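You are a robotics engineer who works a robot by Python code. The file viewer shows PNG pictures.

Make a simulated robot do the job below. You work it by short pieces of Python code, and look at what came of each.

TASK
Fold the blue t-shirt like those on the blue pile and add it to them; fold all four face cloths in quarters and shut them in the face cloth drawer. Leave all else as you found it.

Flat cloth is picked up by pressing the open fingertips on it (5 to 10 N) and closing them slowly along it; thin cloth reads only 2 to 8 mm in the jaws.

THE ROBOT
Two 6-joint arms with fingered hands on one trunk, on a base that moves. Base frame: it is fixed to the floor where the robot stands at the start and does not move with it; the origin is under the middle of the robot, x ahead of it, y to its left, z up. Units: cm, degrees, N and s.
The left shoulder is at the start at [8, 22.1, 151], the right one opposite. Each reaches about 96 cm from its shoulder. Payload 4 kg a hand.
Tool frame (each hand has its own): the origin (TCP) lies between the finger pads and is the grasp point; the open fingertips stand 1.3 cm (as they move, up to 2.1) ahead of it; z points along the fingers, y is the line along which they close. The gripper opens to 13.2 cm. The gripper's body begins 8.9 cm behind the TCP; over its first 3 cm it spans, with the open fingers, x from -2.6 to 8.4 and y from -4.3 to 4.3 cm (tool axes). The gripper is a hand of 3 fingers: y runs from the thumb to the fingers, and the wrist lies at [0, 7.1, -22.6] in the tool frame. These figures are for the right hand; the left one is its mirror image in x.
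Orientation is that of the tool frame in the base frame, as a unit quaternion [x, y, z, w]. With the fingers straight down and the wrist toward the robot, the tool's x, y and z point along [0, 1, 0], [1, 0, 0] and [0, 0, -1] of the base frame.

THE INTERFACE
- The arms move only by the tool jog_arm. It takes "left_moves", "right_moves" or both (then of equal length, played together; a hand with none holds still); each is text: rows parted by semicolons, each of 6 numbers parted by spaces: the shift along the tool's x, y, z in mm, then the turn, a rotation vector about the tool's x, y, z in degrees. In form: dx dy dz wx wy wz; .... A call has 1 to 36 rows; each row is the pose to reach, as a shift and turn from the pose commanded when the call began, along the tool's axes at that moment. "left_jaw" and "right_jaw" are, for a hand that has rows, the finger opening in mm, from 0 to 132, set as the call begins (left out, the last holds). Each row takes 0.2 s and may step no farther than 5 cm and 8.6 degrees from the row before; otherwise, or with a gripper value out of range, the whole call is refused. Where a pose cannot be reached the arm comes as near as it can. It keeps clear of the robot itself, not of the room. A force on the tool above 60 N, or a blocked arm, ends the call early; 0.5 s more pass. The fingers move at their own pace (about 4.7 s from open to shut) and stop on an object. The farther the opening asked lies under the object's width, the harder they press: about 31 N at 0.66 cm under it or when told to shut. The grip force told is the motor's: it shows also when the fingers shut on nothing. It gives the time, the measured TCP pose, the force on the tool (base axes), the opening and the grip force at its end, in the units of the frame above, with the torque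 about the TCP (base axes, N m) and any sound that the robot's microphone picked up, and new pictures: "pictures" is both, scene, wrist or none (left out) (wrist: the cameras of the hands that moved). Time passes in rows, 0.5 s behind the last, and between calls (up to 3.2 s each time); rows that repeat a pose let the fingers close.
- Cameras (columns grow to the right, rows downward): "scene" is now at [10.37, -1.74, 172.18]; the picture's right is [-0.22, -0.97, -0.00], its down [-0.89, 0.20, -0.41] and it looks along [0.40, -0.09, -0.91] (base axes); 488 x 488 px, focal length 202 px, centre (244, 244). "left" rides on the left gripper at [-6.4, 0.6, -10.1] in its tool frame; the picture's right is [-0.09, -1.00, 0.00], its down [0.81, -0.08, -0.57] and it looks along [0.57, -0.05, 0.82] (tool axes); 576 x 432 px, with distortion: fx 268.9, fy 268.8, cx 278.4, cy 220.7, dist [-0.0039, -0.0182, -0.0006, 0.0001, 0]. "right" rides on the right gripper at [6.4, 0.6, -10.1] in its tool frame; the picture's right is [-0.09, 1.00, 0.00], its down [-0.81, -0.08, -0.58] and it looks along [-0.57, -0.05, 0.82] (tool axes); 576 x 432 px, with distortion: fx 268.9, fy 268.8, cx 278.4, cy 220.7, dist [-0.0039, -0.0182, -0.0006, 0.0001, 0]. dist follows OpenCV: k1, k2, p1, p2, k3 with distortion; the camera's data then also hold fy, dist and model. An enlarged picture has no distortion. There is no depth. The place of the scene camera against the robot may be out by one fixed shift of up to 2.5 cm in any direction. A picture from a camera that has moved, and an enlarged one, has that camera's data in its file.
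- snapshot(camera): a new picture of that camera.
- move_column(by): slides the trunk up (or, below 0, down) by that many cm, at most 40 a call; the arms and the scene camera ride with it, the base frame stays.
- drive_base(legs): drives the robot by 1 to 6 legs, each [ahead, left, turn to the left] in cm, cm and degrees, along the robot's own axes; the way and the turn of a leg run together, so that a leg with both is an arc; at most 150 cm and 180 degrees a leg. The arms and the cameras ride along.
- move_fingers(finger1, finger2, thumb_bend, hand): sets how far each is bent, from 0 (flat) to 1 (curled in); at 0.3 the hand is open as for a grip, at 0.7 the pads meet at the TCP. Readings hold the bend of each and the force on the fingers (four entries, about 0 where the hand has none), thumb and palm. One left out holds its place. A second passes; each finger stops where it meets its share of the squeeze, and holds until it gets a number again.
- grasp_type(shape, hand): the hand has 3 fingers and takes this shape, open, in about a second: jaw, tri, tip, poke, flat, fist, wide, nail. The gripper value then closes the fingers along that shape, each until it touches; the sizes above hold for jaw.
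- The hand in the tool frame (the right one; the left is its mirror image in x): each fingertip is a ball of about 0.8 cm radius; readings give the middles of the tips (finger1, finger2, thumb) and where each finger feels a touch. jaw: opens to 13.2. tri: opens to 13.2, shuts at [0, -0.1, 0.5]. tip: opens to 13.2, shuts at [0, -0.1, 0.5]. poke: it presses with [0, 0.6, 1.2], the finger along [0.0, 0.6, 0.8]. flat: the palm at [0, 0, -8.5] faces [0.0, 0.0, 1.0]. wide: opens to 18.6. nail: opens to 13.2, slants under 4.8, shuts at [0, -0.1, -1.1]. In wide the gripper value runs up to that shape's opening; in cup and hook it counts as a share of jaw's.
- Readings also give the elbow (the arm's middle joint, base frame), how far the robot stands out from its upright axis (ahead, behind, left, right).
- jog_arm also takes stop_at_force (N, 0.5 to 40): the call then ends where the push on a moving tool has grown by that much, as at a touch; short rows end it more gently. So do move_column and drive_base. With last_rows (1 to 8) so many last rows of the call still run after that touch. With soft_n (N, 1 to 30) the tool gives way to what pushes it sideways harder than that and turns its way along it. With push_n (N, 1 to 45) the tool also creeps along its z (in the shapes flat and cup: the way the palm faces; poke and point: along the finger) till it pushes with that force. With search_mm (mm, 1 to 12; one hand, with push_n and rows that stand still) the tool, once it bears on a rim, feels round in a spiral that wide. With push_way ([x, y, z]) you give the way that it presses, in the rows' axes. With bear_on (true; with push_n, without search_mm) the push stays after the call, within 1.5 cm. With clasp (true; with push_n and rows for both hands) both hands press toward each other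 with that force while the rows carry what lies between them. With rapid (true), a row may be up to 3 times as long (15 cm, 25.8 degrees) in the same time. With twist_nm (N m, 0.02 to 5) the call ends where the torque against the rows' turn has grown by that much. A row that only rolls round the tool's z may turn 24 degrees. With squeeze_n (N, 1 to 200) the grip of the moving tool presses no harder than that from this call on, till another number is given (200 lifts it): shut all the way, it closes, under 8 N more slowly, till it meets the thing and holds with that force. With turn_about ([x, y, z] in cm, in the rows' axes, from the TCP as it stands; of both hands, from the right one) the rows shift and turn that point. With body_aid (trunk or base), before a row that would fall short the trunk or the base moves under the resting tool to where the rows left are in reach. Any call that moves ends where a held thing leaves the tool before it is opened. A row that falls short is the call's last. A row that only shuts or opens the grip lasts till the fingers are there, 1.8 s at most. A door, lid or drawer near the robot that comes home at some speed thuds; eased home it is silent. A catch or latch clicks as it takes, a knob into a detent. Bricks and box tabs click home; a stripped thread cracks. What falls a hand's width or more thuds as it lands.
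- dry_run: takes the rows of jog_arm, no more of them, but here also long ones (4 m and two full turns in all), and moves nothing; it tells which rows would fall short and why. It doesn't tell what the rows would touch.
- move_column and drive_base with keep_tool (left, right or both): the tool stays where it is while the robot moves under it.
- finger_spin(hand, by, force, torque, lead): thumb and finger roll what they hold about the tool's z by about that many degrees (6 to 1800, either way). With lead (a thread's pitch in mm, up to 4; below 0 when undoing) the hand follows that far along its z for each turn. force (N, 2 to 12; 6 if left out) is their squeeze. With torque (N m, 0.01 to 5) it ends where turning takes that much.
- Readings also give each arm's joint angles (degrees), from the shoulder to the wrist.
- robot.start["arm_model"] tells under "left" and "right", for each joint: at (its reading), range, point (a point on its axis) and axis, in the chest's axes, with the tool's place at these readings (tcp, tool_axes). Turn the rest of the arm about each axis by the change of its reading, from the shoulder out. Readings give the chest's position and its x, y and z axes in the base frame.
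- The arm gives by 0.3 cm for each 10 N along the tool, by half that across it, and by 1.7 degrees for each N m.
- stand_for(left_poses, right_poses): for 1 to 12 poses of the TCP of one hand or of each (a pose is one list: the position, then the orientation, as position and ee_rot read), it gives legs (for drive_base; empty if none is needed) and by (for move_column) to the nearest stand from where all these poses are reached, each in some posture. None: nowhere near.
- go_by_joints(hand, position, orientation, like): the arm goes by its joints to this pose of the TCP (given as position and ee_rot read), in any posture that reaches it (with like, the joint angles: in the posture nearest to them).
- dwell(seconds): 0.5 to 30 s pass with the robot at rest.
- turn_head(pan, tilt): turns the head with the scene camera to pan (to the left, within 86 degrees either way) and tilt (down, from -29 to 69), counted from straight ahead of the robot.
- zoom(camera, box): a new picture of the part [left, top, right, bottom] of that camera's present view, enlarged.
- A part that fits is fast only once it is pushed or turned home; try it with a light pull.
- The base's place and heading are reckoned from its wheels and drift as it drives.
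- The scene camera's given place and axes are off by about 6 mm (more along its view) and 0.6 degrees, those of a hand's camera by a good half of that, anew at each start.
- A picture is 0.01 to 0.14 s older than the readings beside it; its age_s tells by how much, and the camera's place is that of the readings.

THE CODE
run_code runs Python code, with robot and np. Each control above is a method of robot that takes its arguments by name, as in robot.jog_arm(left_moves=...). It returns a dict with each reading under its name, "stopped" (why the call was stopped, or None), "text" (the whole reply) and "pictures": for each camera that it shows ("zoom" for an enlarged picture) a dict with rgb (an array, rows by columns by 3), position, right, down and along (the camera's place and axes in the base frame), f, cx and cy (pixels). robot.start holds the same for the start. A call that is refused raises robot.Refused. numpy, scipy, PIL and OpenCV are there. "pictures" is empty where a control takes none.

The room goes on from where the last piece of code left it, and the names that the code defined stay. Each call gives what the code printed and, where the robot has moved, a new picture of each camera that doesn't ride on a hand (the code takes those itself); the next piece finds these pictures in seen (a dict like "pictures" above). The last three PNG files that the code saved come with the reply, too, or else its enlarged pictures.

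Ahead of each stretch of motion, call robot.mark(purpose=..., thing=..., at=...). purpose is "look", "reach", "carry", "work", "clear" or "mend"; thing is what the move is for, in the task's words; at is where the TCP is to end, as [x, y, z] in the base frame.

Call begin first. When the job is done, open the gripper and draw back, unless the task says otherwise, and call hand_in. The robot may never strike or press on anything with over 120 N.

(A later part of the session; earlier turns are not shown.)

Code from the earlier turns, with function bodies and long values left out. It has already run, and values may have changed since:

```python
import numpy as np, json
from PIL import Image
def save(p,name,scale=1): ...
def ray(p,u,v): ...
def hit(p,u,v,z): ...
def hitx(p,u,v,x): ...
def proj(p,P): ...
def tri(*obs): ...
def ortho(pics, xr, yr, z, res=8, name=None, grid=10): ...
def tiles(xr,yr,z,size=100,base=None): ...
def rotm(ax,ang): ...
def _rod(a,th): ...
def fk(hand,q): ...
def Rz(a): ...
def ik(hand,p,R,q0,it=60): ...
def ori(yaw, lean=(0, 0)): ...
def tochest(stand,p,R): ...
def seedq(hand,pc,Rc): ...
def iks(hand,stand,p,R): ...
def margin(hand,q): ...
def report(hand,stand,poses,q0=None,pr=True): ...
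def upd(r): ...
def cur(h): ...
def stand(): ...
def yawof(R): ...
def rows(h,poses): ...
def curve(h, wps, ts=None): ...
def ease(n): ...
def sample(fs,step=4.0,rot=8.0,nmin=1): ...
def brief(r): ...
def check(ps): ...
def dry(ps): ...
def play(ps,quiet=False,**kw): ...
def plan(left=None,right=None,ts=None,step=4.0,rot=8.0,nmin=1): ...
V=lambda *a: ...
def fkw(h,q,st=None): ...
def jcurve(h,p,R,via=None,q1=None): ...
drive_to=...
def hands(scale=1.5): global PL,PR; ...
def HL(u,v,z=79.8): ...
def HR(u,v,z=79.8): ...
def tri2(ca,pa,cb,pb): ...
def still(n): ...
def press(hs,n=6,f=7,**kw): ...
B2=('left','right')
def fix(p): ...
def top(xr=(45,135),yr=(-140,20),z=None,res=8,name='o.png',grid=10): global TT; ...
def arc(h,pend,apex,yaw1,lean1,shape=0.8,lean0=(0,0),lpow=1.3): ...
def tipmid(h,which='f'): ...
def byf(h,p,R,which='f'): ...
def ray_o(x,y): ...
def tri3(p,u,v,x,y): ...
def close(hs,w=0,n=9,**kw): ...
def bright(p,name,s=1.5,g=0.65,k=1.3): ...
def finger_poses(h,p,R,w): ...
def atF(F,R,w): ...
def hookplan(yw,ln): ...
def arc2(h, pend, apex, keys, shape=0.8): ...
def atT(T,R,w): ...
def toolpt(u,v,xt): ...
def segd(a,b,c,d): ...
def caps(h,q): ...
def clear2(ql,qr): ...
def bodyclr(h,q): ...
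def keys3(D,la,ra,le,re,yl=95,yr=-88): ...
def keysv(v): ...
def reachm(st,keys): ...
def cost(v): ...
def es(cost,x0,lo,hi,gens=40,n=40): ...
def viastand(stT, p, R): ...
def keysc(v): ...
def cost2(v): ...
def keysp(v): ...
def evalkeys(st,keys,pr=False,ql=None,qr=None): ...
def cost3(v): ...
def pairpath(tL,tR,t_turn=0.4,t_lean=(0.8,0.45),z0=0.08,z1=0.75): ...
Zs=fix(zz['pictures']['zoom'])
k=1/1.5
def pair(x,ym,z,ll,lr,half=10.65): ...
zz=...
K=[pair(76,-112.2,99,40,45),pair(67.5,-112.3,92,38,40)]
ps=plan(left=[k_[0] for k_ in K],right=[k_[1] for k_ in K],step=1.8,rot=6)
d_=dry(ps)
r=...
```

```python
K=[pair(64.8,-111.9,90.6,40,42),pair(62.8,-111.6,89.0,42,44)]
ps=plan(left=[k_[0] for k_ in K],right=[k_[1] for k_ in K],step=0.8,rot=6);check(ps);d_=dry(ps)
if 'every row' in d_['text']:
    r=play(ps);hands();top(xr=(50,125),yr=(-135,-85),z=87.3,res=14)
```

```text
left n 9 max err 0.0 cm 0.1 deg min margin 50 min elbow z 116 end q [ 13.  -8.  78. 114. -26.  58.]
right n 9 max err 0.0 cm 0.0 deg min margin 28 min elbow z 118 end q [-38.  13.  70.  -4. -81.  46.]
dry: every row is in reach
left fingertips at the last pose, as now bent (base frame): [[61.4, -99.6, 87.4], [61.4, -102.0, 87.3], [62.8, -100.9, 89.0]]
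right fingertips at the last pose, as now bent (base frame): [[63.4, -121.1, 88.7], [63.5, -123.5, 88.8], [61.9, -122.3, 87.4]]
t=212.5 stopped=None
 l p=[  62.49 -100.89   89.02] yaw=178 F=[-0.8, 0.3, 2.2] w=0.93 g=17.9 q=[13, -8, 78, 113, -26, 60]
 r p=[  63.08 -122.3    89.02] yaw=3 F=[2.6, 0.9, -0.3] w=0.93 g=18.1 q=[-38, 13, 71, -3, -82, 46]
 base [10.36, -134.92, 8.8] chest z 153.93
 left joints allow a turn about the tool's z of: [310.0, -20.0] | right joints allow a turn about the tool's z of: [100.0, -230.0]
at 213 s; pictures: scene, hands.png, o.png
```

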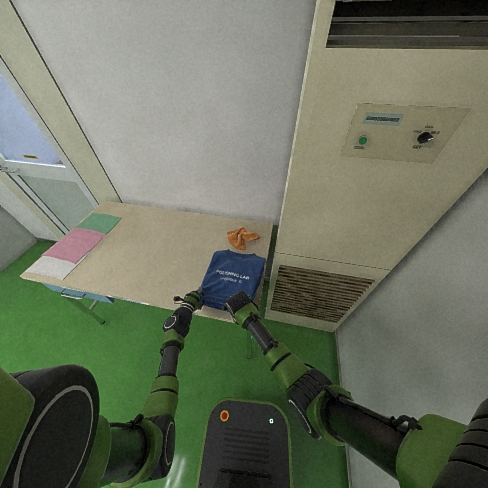

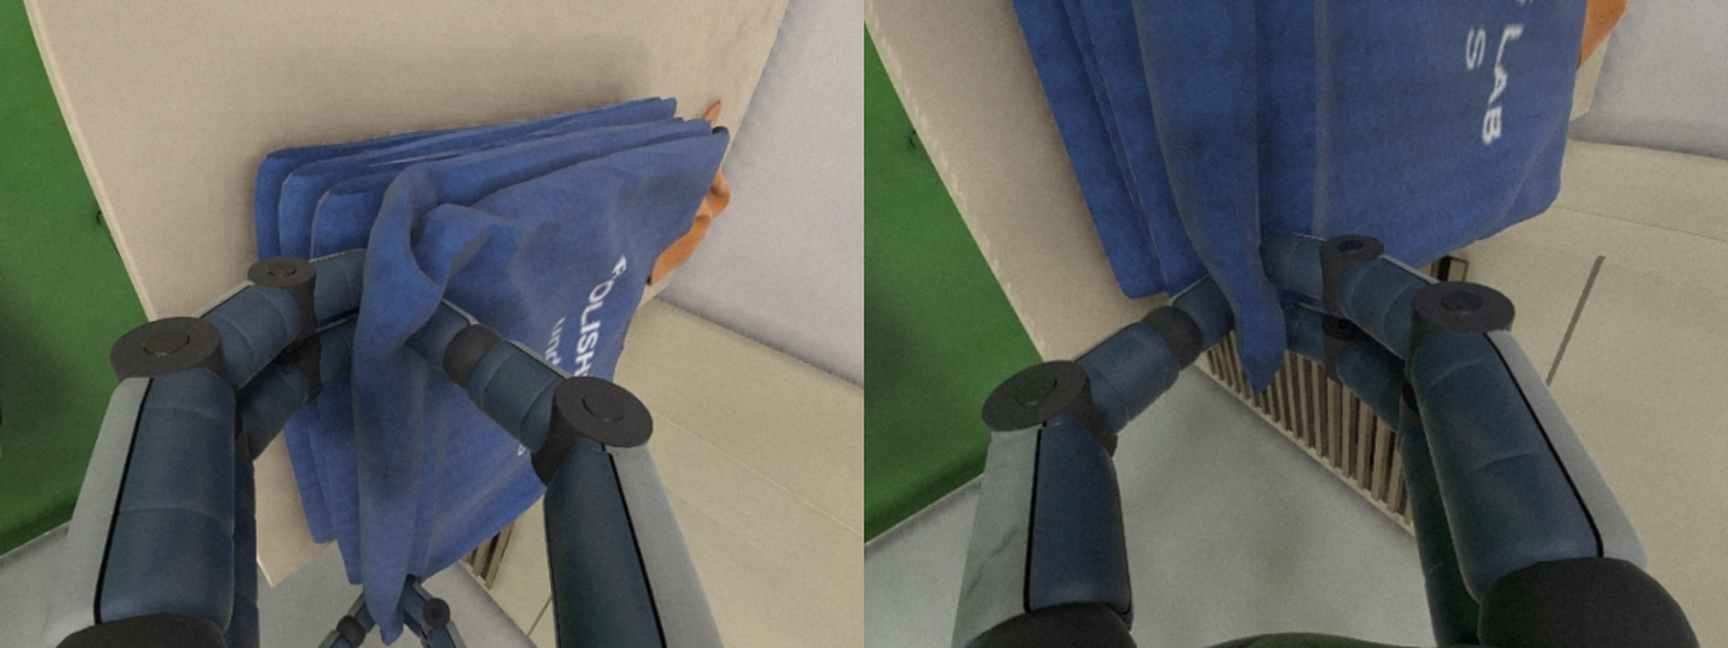

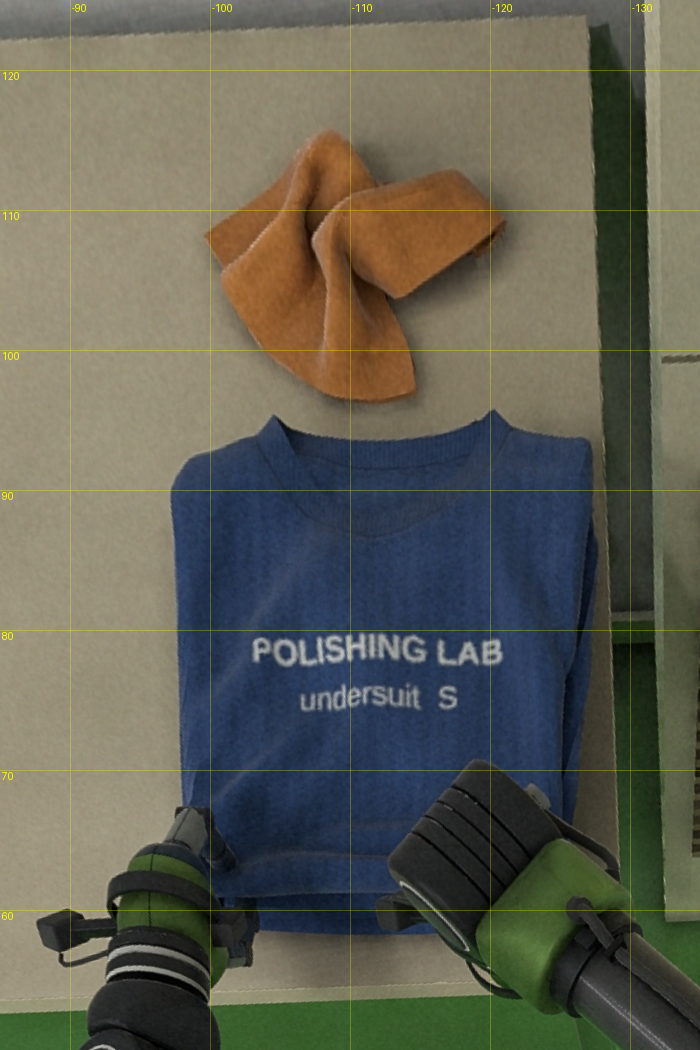

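```python
pL,RL=cur('left');pR,RR=cur('right')
robot.mark(purpose='clear',thing='blue t-shirt on the pile',at=[55,-100.9,95])
ps=plan(left=[(pL+V(-0.5,0,0.2),RL),(pL+V(-3,0,1),RL),(pL+V(-6,0,7),ori(172,(25,0)))],right=[(pR+V(-0.5,0,0.2),RR),(pR+V(-3,0,1),RR),(pR+V(-6,-2,7),ori(2,(40,0)))],ts=[.35,.62,1],nmin=12)
check(ps);d_=dry(ps)
if 'every row' in d_['text']:
    r=play(ps,left_jaw=40,right_jaw=40);hands();top(xr=(50,125),yr=(-135,-85),z=87.3,res=14)
    zz=robot.zoom(camera='scene',box=[205,210,275,270]);ZO1=fix(zz['pictures']['zoom']);save(ZO1,'z.png',2)
```

```text
left n 12 max err 0.0 cm 0.0 deg min margin 41 min elbow z 116 end q [ 16. -15. 106.  46. -39. 123.]
right n 12 max err 0.0 cm 0.0 deg min margin 16 min elbow z 117 end q [-41.   4.  94.  -1. -99.  48.]
dry: every row is in reach
left fingertips at the last pose, as now bent (base frame): [[55.1, -99.5, 94.9], [54.9, -101.8, 94.6], [56.8, -101.0, 95.9]]
right fingertips at the last pose, as now bent (base frame): [[57.4, -123.1, 95.7], [57.4, -125.5, 95.7], [55.7, -124.3, 94.4]]
t=216.2 stopped=None
 l p=[  56.48 -100.9    96.03] yaw=171 F=[-1.1, 0.2, 0.8] w=4.08 g=0.2 q=[16, -15, 106, 46, -39, 123]
 r p=[  57.02 -124.31   95.93] yaw=3 F=[1.9, 0.6, -0.9] w=4.0 g=0.0 q=[-42, 4, 94, -2, -99, 48]
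 base [10.36, -134.92, 8.8] chest z 153.92
 left joints allow a turn about the tool's z of: [130.0, -20.0] | right joints allow a turn about the tool's z of: [110.0, -230.0]
at 216 s; pictures: scene, hands.png, o.png, z.png
```

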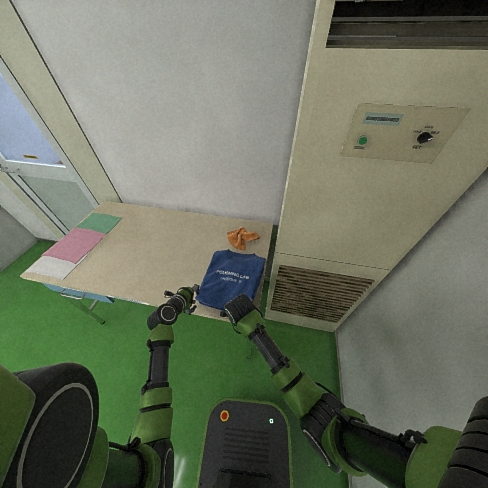

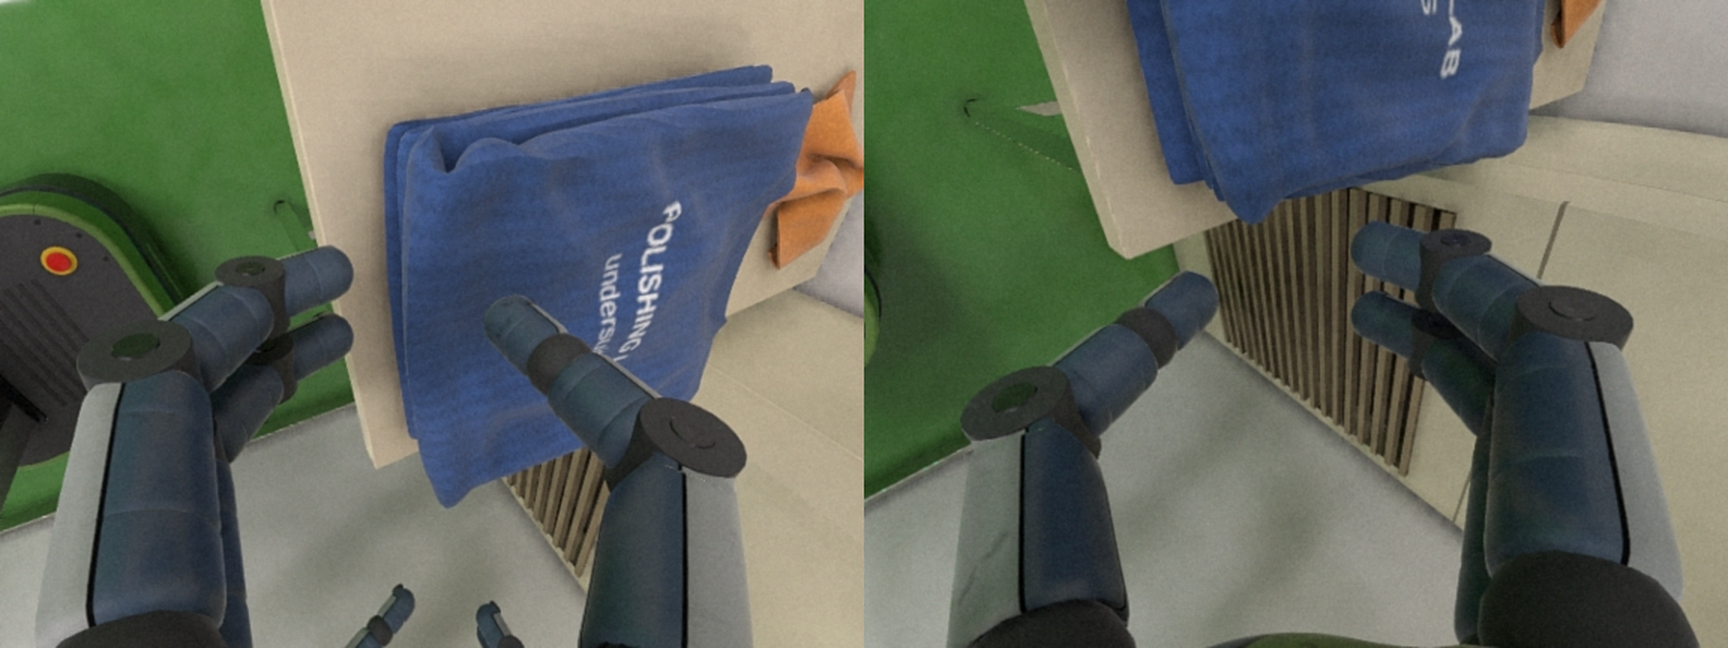

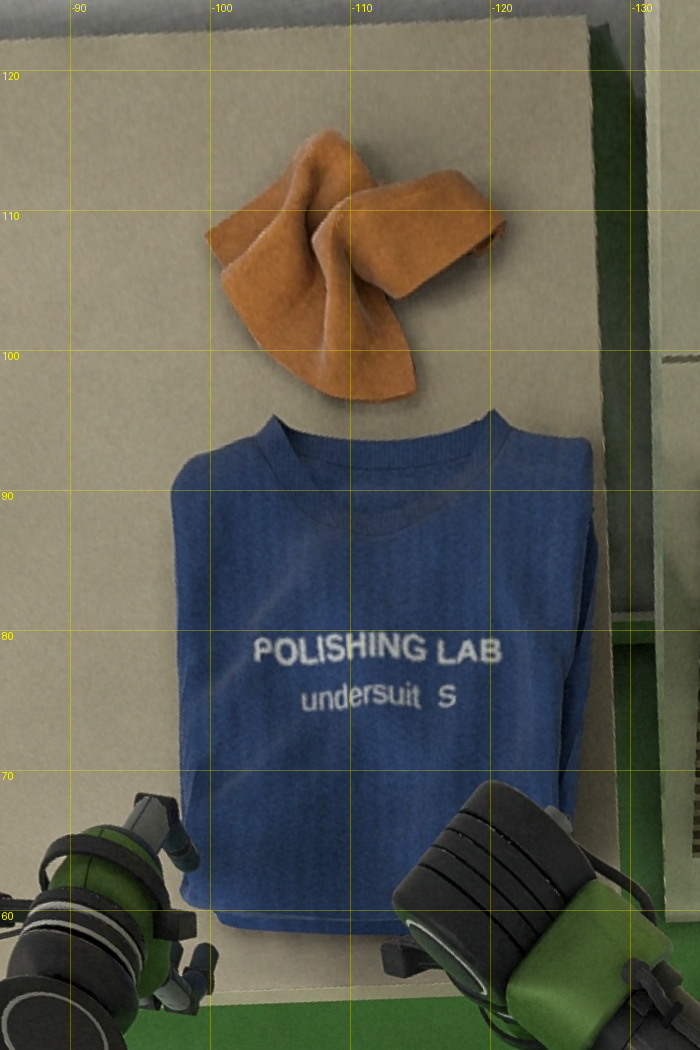

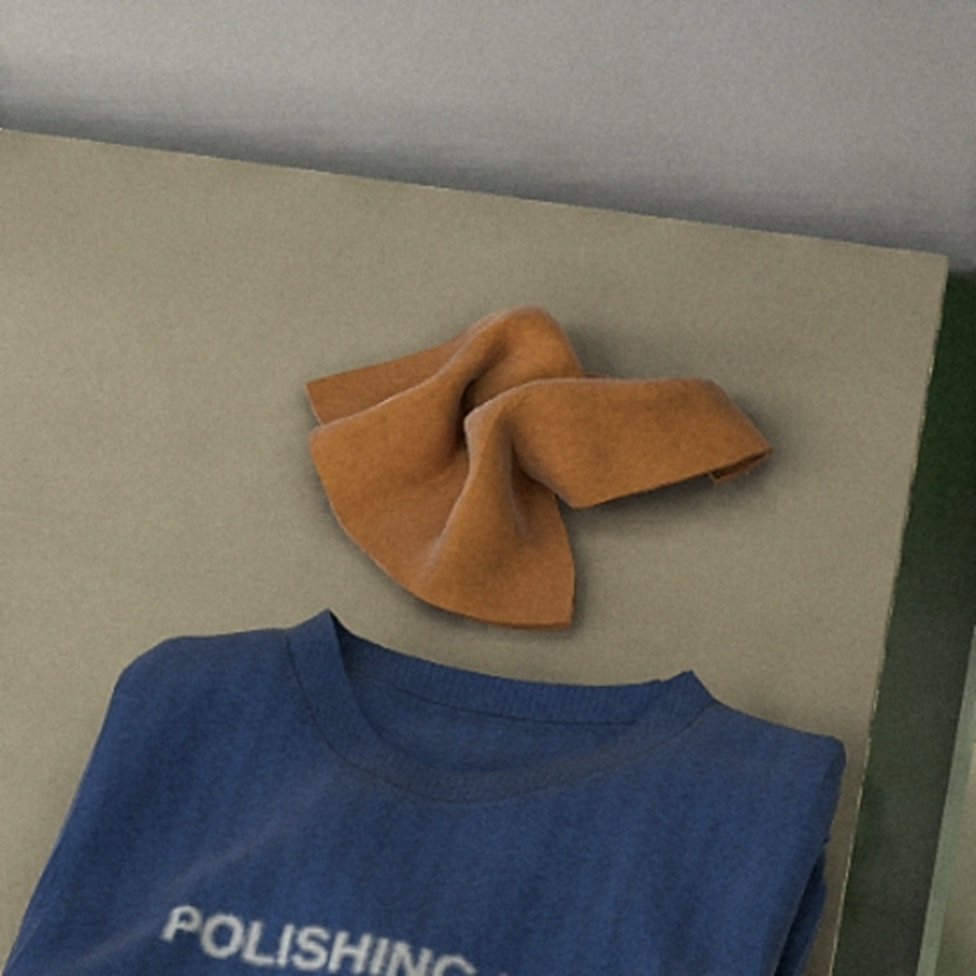

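```python
k=0.5
A_=hit(ZO1,307*k,385*k,80.4);C_=hit(ZO1,571*k,624*k,80.4);print(A_,C_,hit(ZO1,320*k,425*k,80.4),hit(ZO1,440*k,347*k,80.4),hit(ZO1,480*k,620*k,80.4),hit(ZO1,574*k,560*k,80.4))
S=fix(seen['scene']);print('leg',hit(S,249,358,0))
def legclr(st,legs=((60,-125),(55,6))):
    m=1e9
    for L in legs:
        P=Rz(st[2]).T@V(L[0]-st[0],L[1]-st[1],0);dx=max(abs(P[0]+1)-16,0);dy=max(abs(P[1])-13,0);m=min(m,np.hypot(dx,dy)-12-2)
    return m
def keyso(v):
    hd,xr_,yr_,z_=v
    return (xr_,yr_,hd,z_),[((A_+V(-0.3,-1.3,1.3),ori(100)),(C_+V(1.2,1.8,1.3),ori(-145)),(0,0)),((V(106,-92,95),ori(140,(5,0))),(V(103,-113,95),ori(-155,(5,0))),(0,0))]
def cost4(v):
    st,keys=keyso(v);e,m,c,b=evalkeys(st,keys)
    return 5*e-min(m/3,c,b,reachm(st,keys)*1.2,legclr(st)/3,4)+0.01*abs(v[0])+0.05*max(0,v[1]-30)+0.02*abs(v[3]-140)
b=es(cost4,[-15,36,-85,135],V(-45,15,-110,130),V(20,39,-60,145),gens=25,n=30)
print(b[0],np.round(b[1]));st,keys=keyso(b[1]);print(evalkeys(st,keys,pr=True),reachm(st,keys),legclr(st))
```

```text
[114.62 -97.31  80.4 ] [ 102.73 -113.55   80.4 ] [112.13 -98.74  80.4 ] [ 118.79 -102.96   80.4 ] [ 101.96 -109.46   80.4 ] [ 106.56 -112.77   80.4 ]
leg [  61.16 -126.66    0.  ]
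-2.534886772860869 [-24.  36. -88. 130.]
[114. -99.  82.] [  6.  46.  45.  36. -74. 114.] [-20.  46.  46.  27. -62. 135.] [ 0.  37.2  6.  18.5]
[106. -92.  95.] [  5.  26. 103.  12. -87. 162.] [-20.  42.  74.  19. -76. 152.] [ 0. 10. 12. 14.]
(np.float64(0.011884204955554391), np.float64(10.032390992004167), np.float64(5.964802795751446), np.float64(14.015161426745276)) 2.9244542148786365 10.09720160252575
at 216 s; pictures: none, as the robot has not moved
```

```python
STO=(35.7,-87.5,-24,131.5)
aL=viastand(STO,V(112,-97,90),ori(103));aR=viastand(STO,V(103,-111,92),ori(-145))
ps=plan(left=jcurve('left',*aL),right=jcurve('right',*aR),step=4.5,rot=8.3);check(ps);d_=dry(ps)
print([np.round(p[0]) for p in ps['left'][::3]],[np.round(p[0]) for p in ps['right'][::3]])
if 'every row' in d_['text'] and min(p[0][2] for h in B2 for p in ps[h])>95:
    robot.mark(purpose='reach',thing='orange face cloth',at=[112,-97,90])
    r=play(ps,left_jaw=28,right_jaw=28)
    r=drive_to(*STO[:3])
    r=upd(robot.turn_head(pan=8,tilt=52))
    hands()
```

```text
left n 17 max err 0.0 cm 0.0 deg min margin 31 min elbow z 116 end q [  5.  42.  65.  33. -84. 125.]
right n 17 max err 0.0 cm 0.0 deg min margin 17 min elbow z 117 end q [-20.  46.  61.  25. -75. 142.]
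dry: every row is in reach
left fingertips at the last pose, as now bent (base frame): [[78.6, -98.8, 111.9], [76.9, -100.5, 111.9], [81.8, -103.6, 112.0]]
right fingertips at the last pose, as now bent (base frame): [[79.9, -121.2, 113.9], [77.7, -120.3, 113.9], [81.0, -115.5, 114.0]]
[array([  57., -101.,   96.]), array([  63., -101.,   96.]), array([  68., -101.,   98.]), array([  73., -101.,  101.]), array([  77., -101.,  106.]), array([  79., -101.,  112.])] [array([  58., -124.,   96.]), array([  63., -123.,   98.]), array([  68., -122.,  101.]), array([  72., -121.,  104.]), array([  76., -120.,  109.]), array([  79., -118.,  114.])]
t=220.0 stopped=None
 l p=[  79.8  -101.59  112.41] yaw=136 F=[0.0, -0.8, -0.1] w=2.8 g=0.1 q=[5, 41, 67, 33, -85, 125]
 r p=[  79.94 -118.22  114.38] yaw=-112 F=[0.3, 0.0, -0.3] w=2.8 g=0.1 q=[-20, 46, 62, 25, -76, 142]
 base [10.36, -134.92, 8.8] chest z 153.92
 left joints allow a turn about the tool's z of: [60.0, -40.0] | right joints allow a turn about the tool's z of: [20.0, -60.0]
t=223.4 stopped=None
 l p=[111.64 -96.42 112.49] yaw=103 F=[0.0, -0.2, 0.4] w=2.8 g=0.0 q=[5, 41, 67, 33, -85, 125]
 r p=[ 102.89 -110.52  114.44] yaw=-145 F=[0.3, 0.0, -0.5] w=2.8 g=0.0 q=[-20, 46, 62, 25, -76, 142]
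 base [35.18, -87.16, -23.7] chest z 153.93
at 224 s; pictures: scene, hands.png
```

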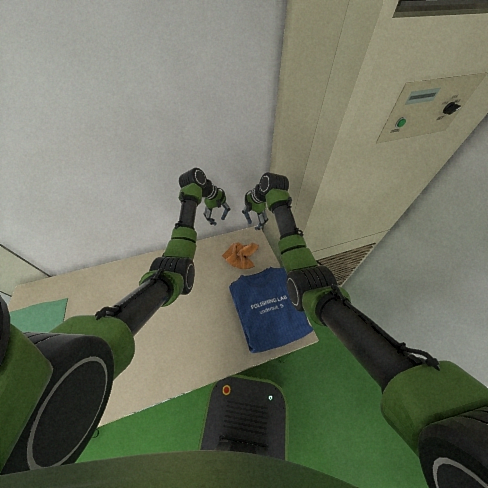

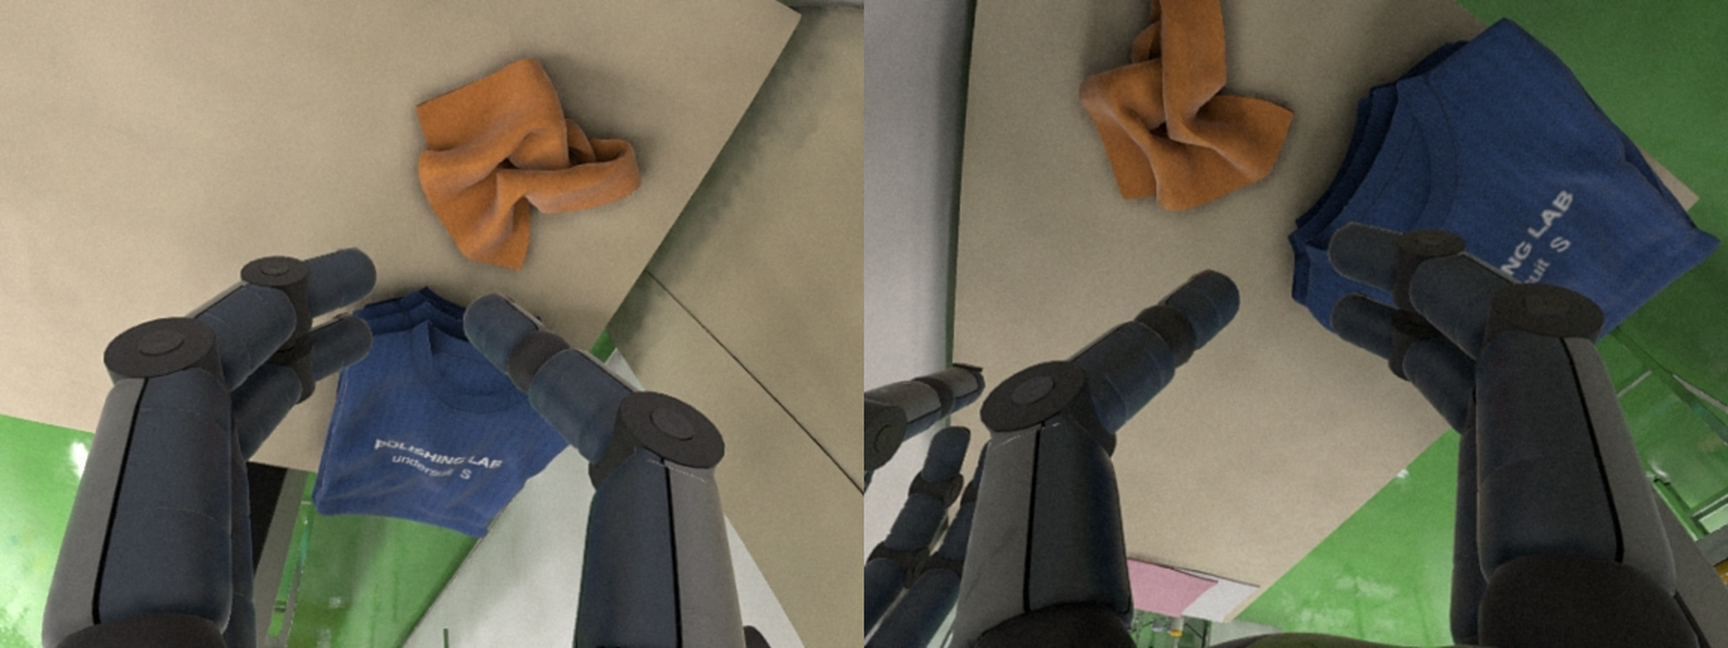

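```python
def T2(l_,r_): return tri((PL,l_[0]/1.5,l_[1]/1.5),(PR,(r_[0]-864)/1.5,r_[1]/1.5))
print('A',T2((416,105),(1123,199)),'C',T2((519,268),(1293,111)))
save(robot.zoom(camera='left',box=[260,25,440,195])['pictures']['zoom'],'z.png',1.5)
save(robot.zoom(camera='right',box=[125,0,305,150])['pictures']['zoom'],'z2.png',1.5)
robot.mark(purpose='reach',thing='orange face cloth',at=[112,-96.4,90])
r=upd(robot.move_column(by=-22));brief(r);print(r['left_elbow'],r['right_elbow'])
hands()
```

```text
A (array([114.28, -95.45,  80.15]), [0.21, 0.21]) C (array([ 102.45, -111.98,   80.12]), [0.34, 0.34])
t=227.8 stopped=None
 l p=[111.73 -96.28  90.46] yaw=103 F=[0.2, 0.2, 0.5] w=2.8 g=0.1 q=[5, 41, 67, 33, -85, 125]
 r p=[ 102.97 -110.39   92.47] yaw=-145 F=[-0.2, -0.1, -0.1] w=2.8 g=0.0 q=[-20, 46, 62, 25, -76, 142]
 base [35.19, -87.16, -23.7] chest z 132.01
[77.6, -78.7, 106.3] [63.2, -112.4, 108.5]
at 228 s; pictures: scene, z.png, z2.png, hands.png
```

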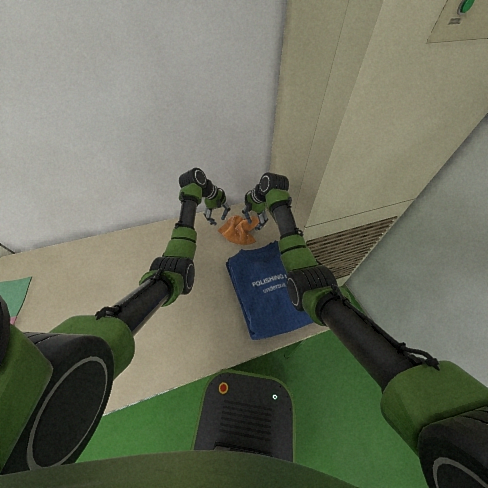

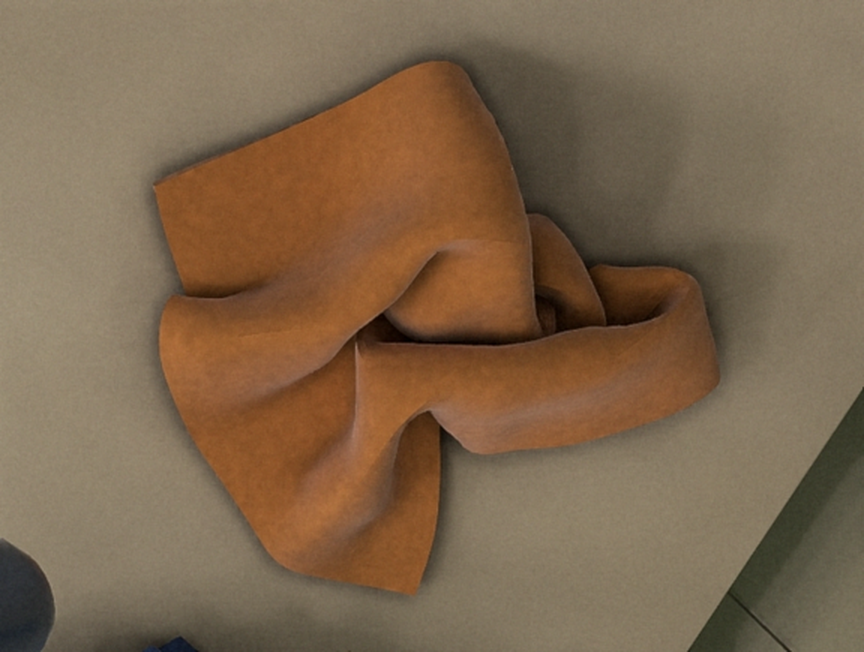

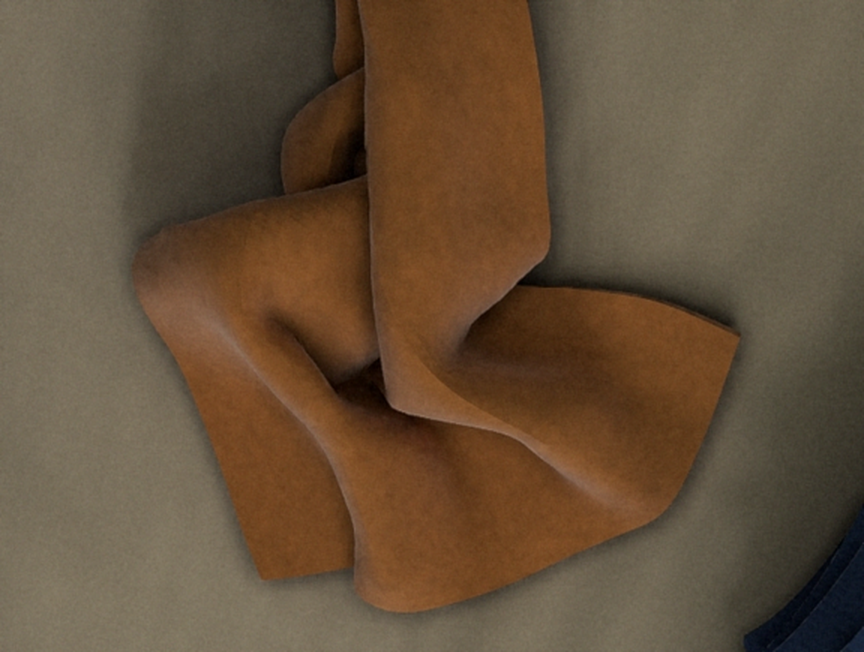

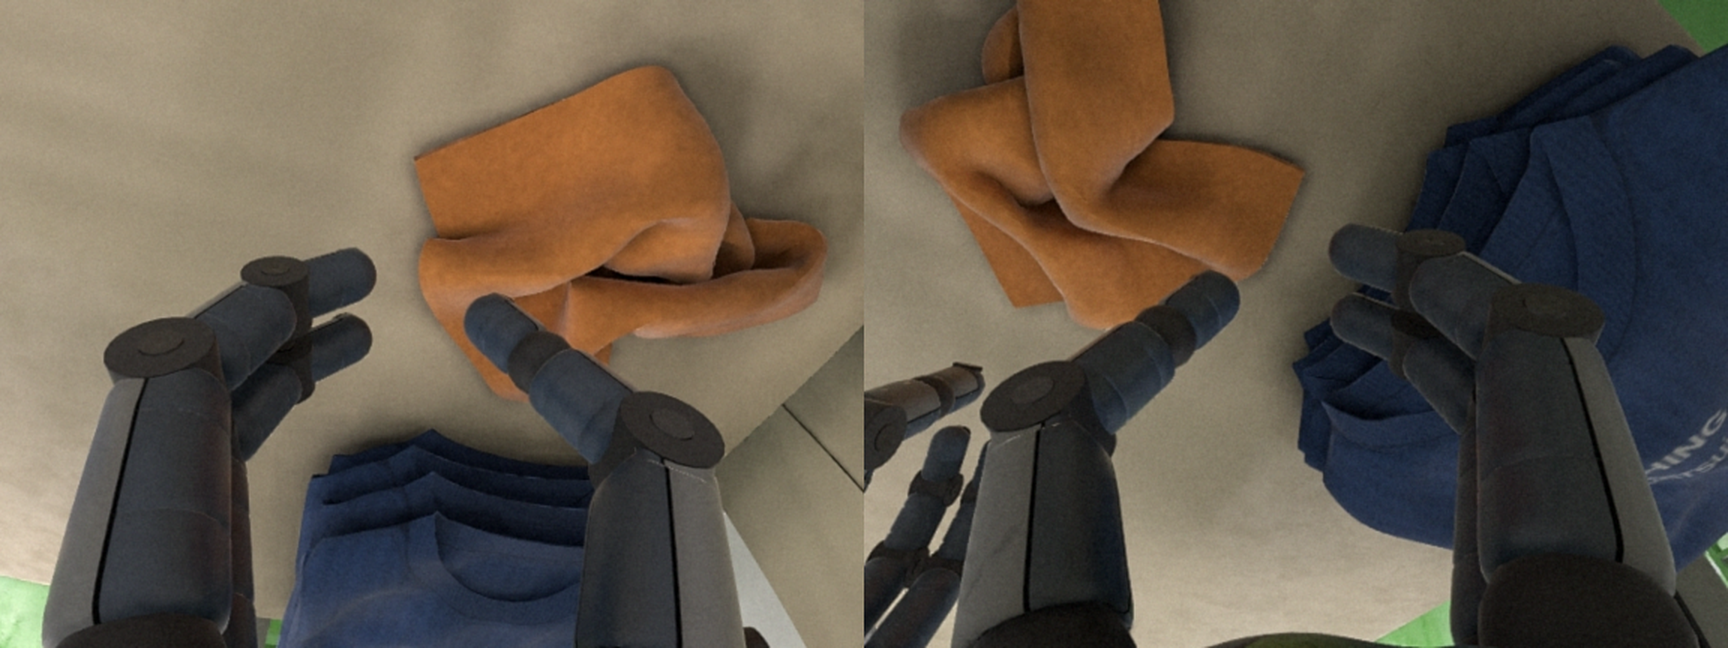

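```python
def unit(v): v=np.array(v,float);v[2]=0;return v/np.linalg.norm(v)
def ang(v): return np.degrees(np.arctan2(v[1],v[0]))
A_=HL(415,158,80.3);Ae=unit(HL(437,232,80.3)-A_);An=unit(HL(520,118,80.4)-A_)
C_=HR(1304,171,80.3);Ce=unit(HR(1265,262,80.8)-C_);Cn=unit(HR(1250,148,80.6)-C_)
print(A_,ang(Ae),ang(An),C_,ang(Ce),ang(Cn),'collar',HR(1425,160,80.5),HR(1530,130,87))
def edgepinch(corner,e,n,yaw,w,along=1.6,out=0.8,outer='f',tilt=3,z=81.6):
    # e: along the pinched edge from the corner; n: into the cloth; outer side a little lower
    y=V(np.cos(np.radians(yaw)),np.sin(np.radians(yaw)),0);inw=-y if outer=='f' else y
    R=ori(yaw,inw[:2]*tilt)
    nn=unit(n-(n@e)*e)
    c=corner+e*along+nn*1.2           # a point 1.2 cm inside, on the line of closing
    P=c-inw*((1.2+out)/(inw@nn));P[2]=z
    if outer=='f': P=P-nn*1.2*abs(inw@e)*0.7
    return atF(P,R,w) if outer=='f' else atT(P,R,w)
w=28
a=edgepinch(A_,Ae,An,ang(-An)-15,w,along=1.7);b=edgepinch(C_,Ce,Cn,(ang(-Cn)+25+180)%360-180,w,along=1.8)
print(yawof(a[1]),yawof(b[1]),a[0],b[0],finger_poses('left',*a,w),finger_poses('right',*b,w))
ps=plan(left=[(a[0]+V(0,0,3.5),a[1]),a],right=[(b[0]+V(0.3,0,3.5),b[1]),b],step=2.2);check(ps);d_=dry(ps)
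```

```text
[113.91 -95.34  80.3 ] -144.21138972692896 -51.603205129868144 [ 102.47 -111.97   80.3 ] 96.71964775674206 6.893807539784894 collar [  97.39 -115.61   80.5 ] [  97.46 -118.39   87.  ]
113.39679487013188 -148.1061924602151 [113.2  -97.32  82.22] [ 103.1  -110.08   82.22] [array([111.2, -95.8,  81.6]), array([113.4, -94.8,  81.6]), array([114.1, -99.4,  81.9])] [array([ 101.8, -112.3,   81.6]), array([ 100.6, -110.2,   81.6]), array([ 105. , -108.9,   81.9])]
left n 7 max err 0.0 cm 0.0 deg min margin 32 min elbow z 106 end q [  5.  40.  54.  34. -66. 126.]
right n 7 max err 0.0 cm 0.0 deg min margin 31 min elbow z 107 end q [-20.  42.  50.  28. -58. 137.]
dry: every row is in reach
left fingertips at the last pose, as now bent (base frame): [[113.5, -95.0, 81.6], [111.2, -95.9, 81.6], [114.1, -99.5, 81.9]]
right fingertips at the last pose, as now bent (base frame): [[101.9, -112.3, 81.5], [100.6, -110.3, 81.5], [105.1, -108.9, 81.9]]
at 228 s; pictures: scene
```

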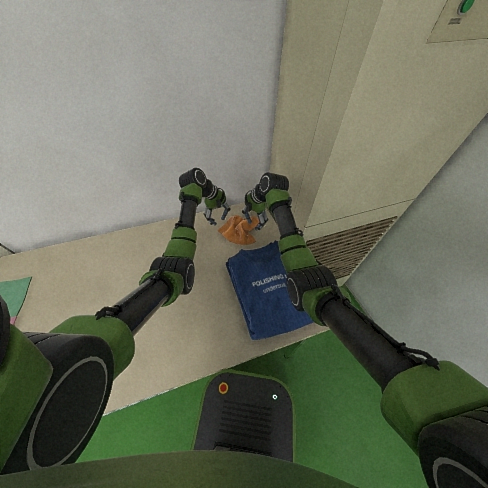

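```python
robot.mark(purpose='reach',thing='orange face cloth corners',at=list(a[0]))
r=play(ps,quiet=True)
r=press(B2,8,6)
hands();Image.open('hands.png').save('before.png')
if min(r['left_force'][2],r['right_force'][2])>3.5:
    r=press(B2,8,6,left_jaw=0,right_jaw=0,squeeze_n=12);hands()
```

```text
t=232.5 stopped=None
 l p=[113.22 -97.39  81.57] yaw=114 F=[-1.8, 0.3, 6.3] w=2.88 g=0.1 q=[5, 40, 53, 34, -65, 125]
 r p=[ 103.15 -110.11   81.63] yaw=-148 F=[1.2, -1.1, 3.8] w=2.83 g=0.0 q=[-20, 42, 50, 28, -58, 137]
 base [35.18, -87.16, -23.7] chest z 132.01
 left joints allow a turn about the tool's z of: [40.0, -30.0] | right joints allow a turn about the tool's z of: [20.0, -40.0]
t=236.2 stopped=None
 l p=[113.27 -97.41  81.58] yaw=114 F=[-0.6, -0.2, 6.7] w=0.2 g=11.9 q=[5, 40, 53, 34, -65, 125]
 r p=[ 103.23 -110.06   81.65] yaw=-148 F=[1.0, 0.2, 5.4] w=0.0 g=12.2 q=[-20, 42, 50, 28, -57, 137]
 base [35.19, -87.16, -23.7] chest z 132.01
 left joints allow a turn about the tool's z of: [40.0, -30.0] | right joints allow a turn about the tool's z of: [20.0, -40.0]
at 236 s; pictures: scene, before.png, hands.png
```

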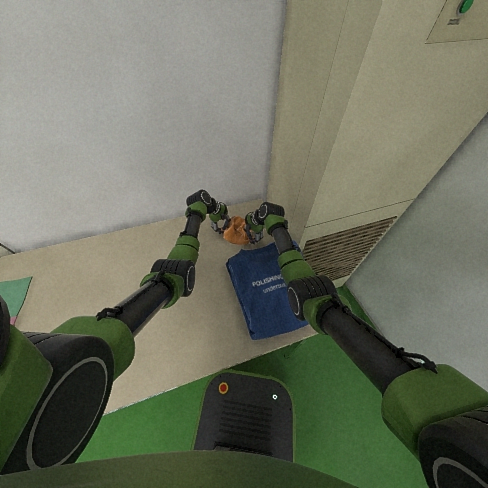

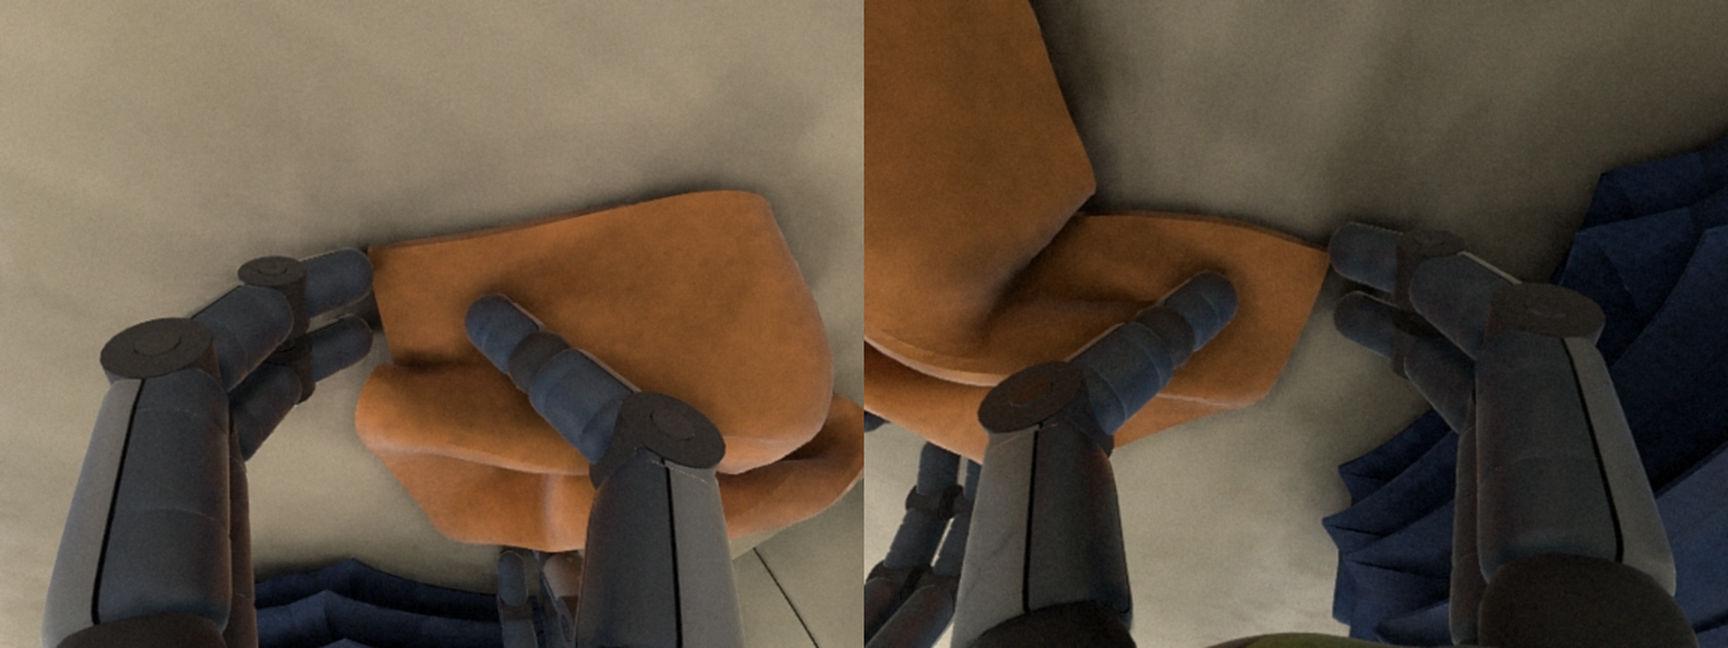

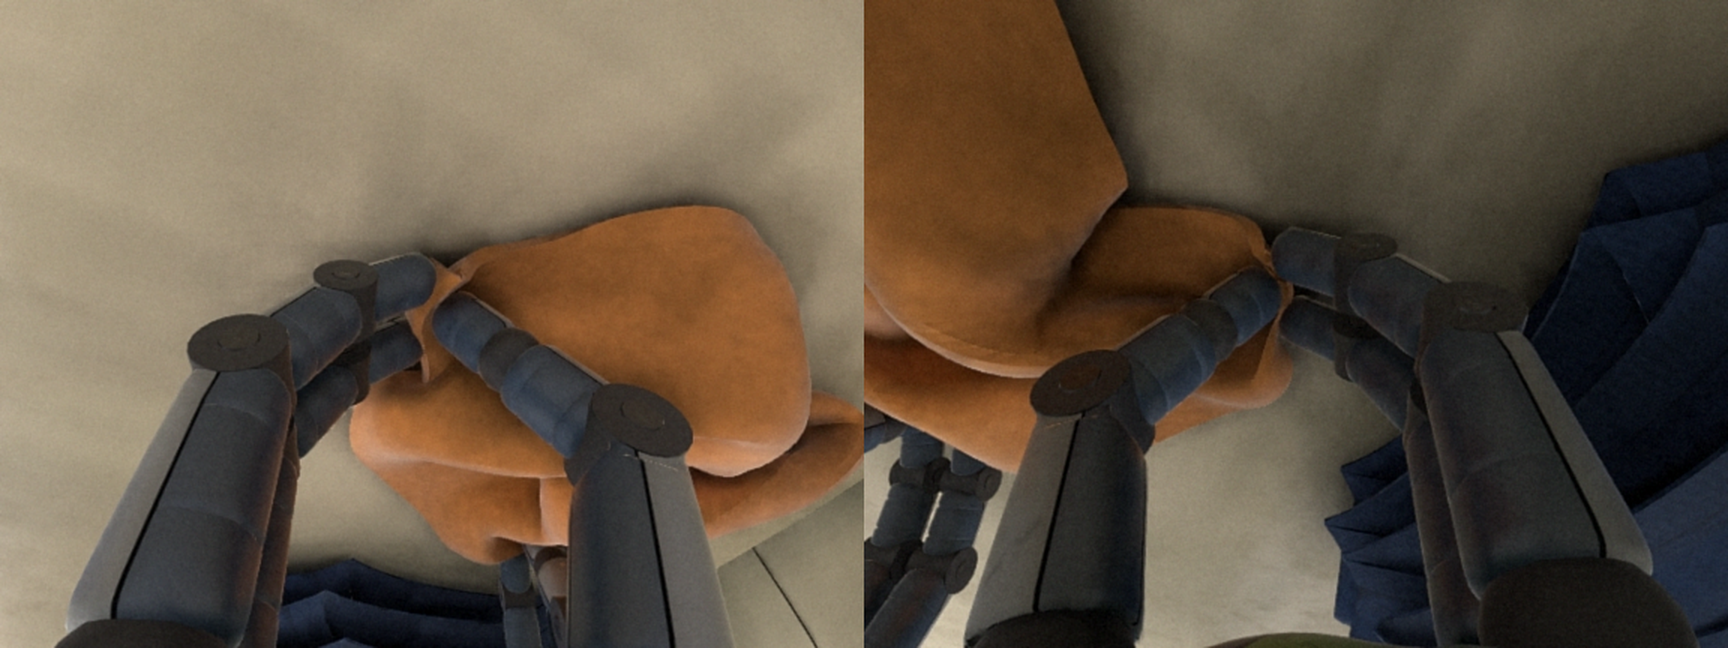

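```python
robot.mark(purpose='work',thing='orange face cloth: lift and spread it',at=[111,-90,111])
r=upd(robot.move_column(by=18));brief(r)
hands();Image.open('hands.png').save('before.png')
pL,RL=cur('left');pR,RR=cur('right')
ps=plan(left=[(V(110.5,-89.8,111),ori(150-24,(4,-2)))],right=[(V(101.7,-109.8,111),ori(-148-24,(4,-2)))],step=2.5,rot=6);check(ps);d_=dry(ps)
```

```text
t=238.9 stopped=None
 l p=[113.29 -97.41  99.14] yaw=114 F=[-0.7, -0.4, 0.7] w=0.2 g=12.1 q=[5, 40, 53, 34, -65, 125]
 r p=[ 103.19 -110.15   99.22] yaw=-148 F=[-0.2, -0.1, -0.6] w=0.0 g=11.8 q=[-20, 42, 50, 28, -58, 137]
 base [35.19, -87.16, -23.7] chest z 149.87
left n 8 max err 0.0 cm 0.0 deg min margin 28 min elbow z 120 end q [ 10.  31.  87.  25. -82. 144.]
right n 8 max err 0.0 cm 0.0 deg min margin 0 min elbow z 123 end q [-24.  38.  75.   4. -70. 172.]
dry: every row is in reach
left fingertips at the last pose, as now bent (base frame): [[111.3, -88.9, 110.6], [109.3, -90.2, 110.6], [111.2, -90.8, 110.9]]
right fingertips at the last pose, as now bent (base frame): [[101.4, -111.1, 110.6], [101.0, -108.7, 110.4], [102.7, -109.7, 110.8]]
at 241 s; pictures: scene, hands.png, before.png
```

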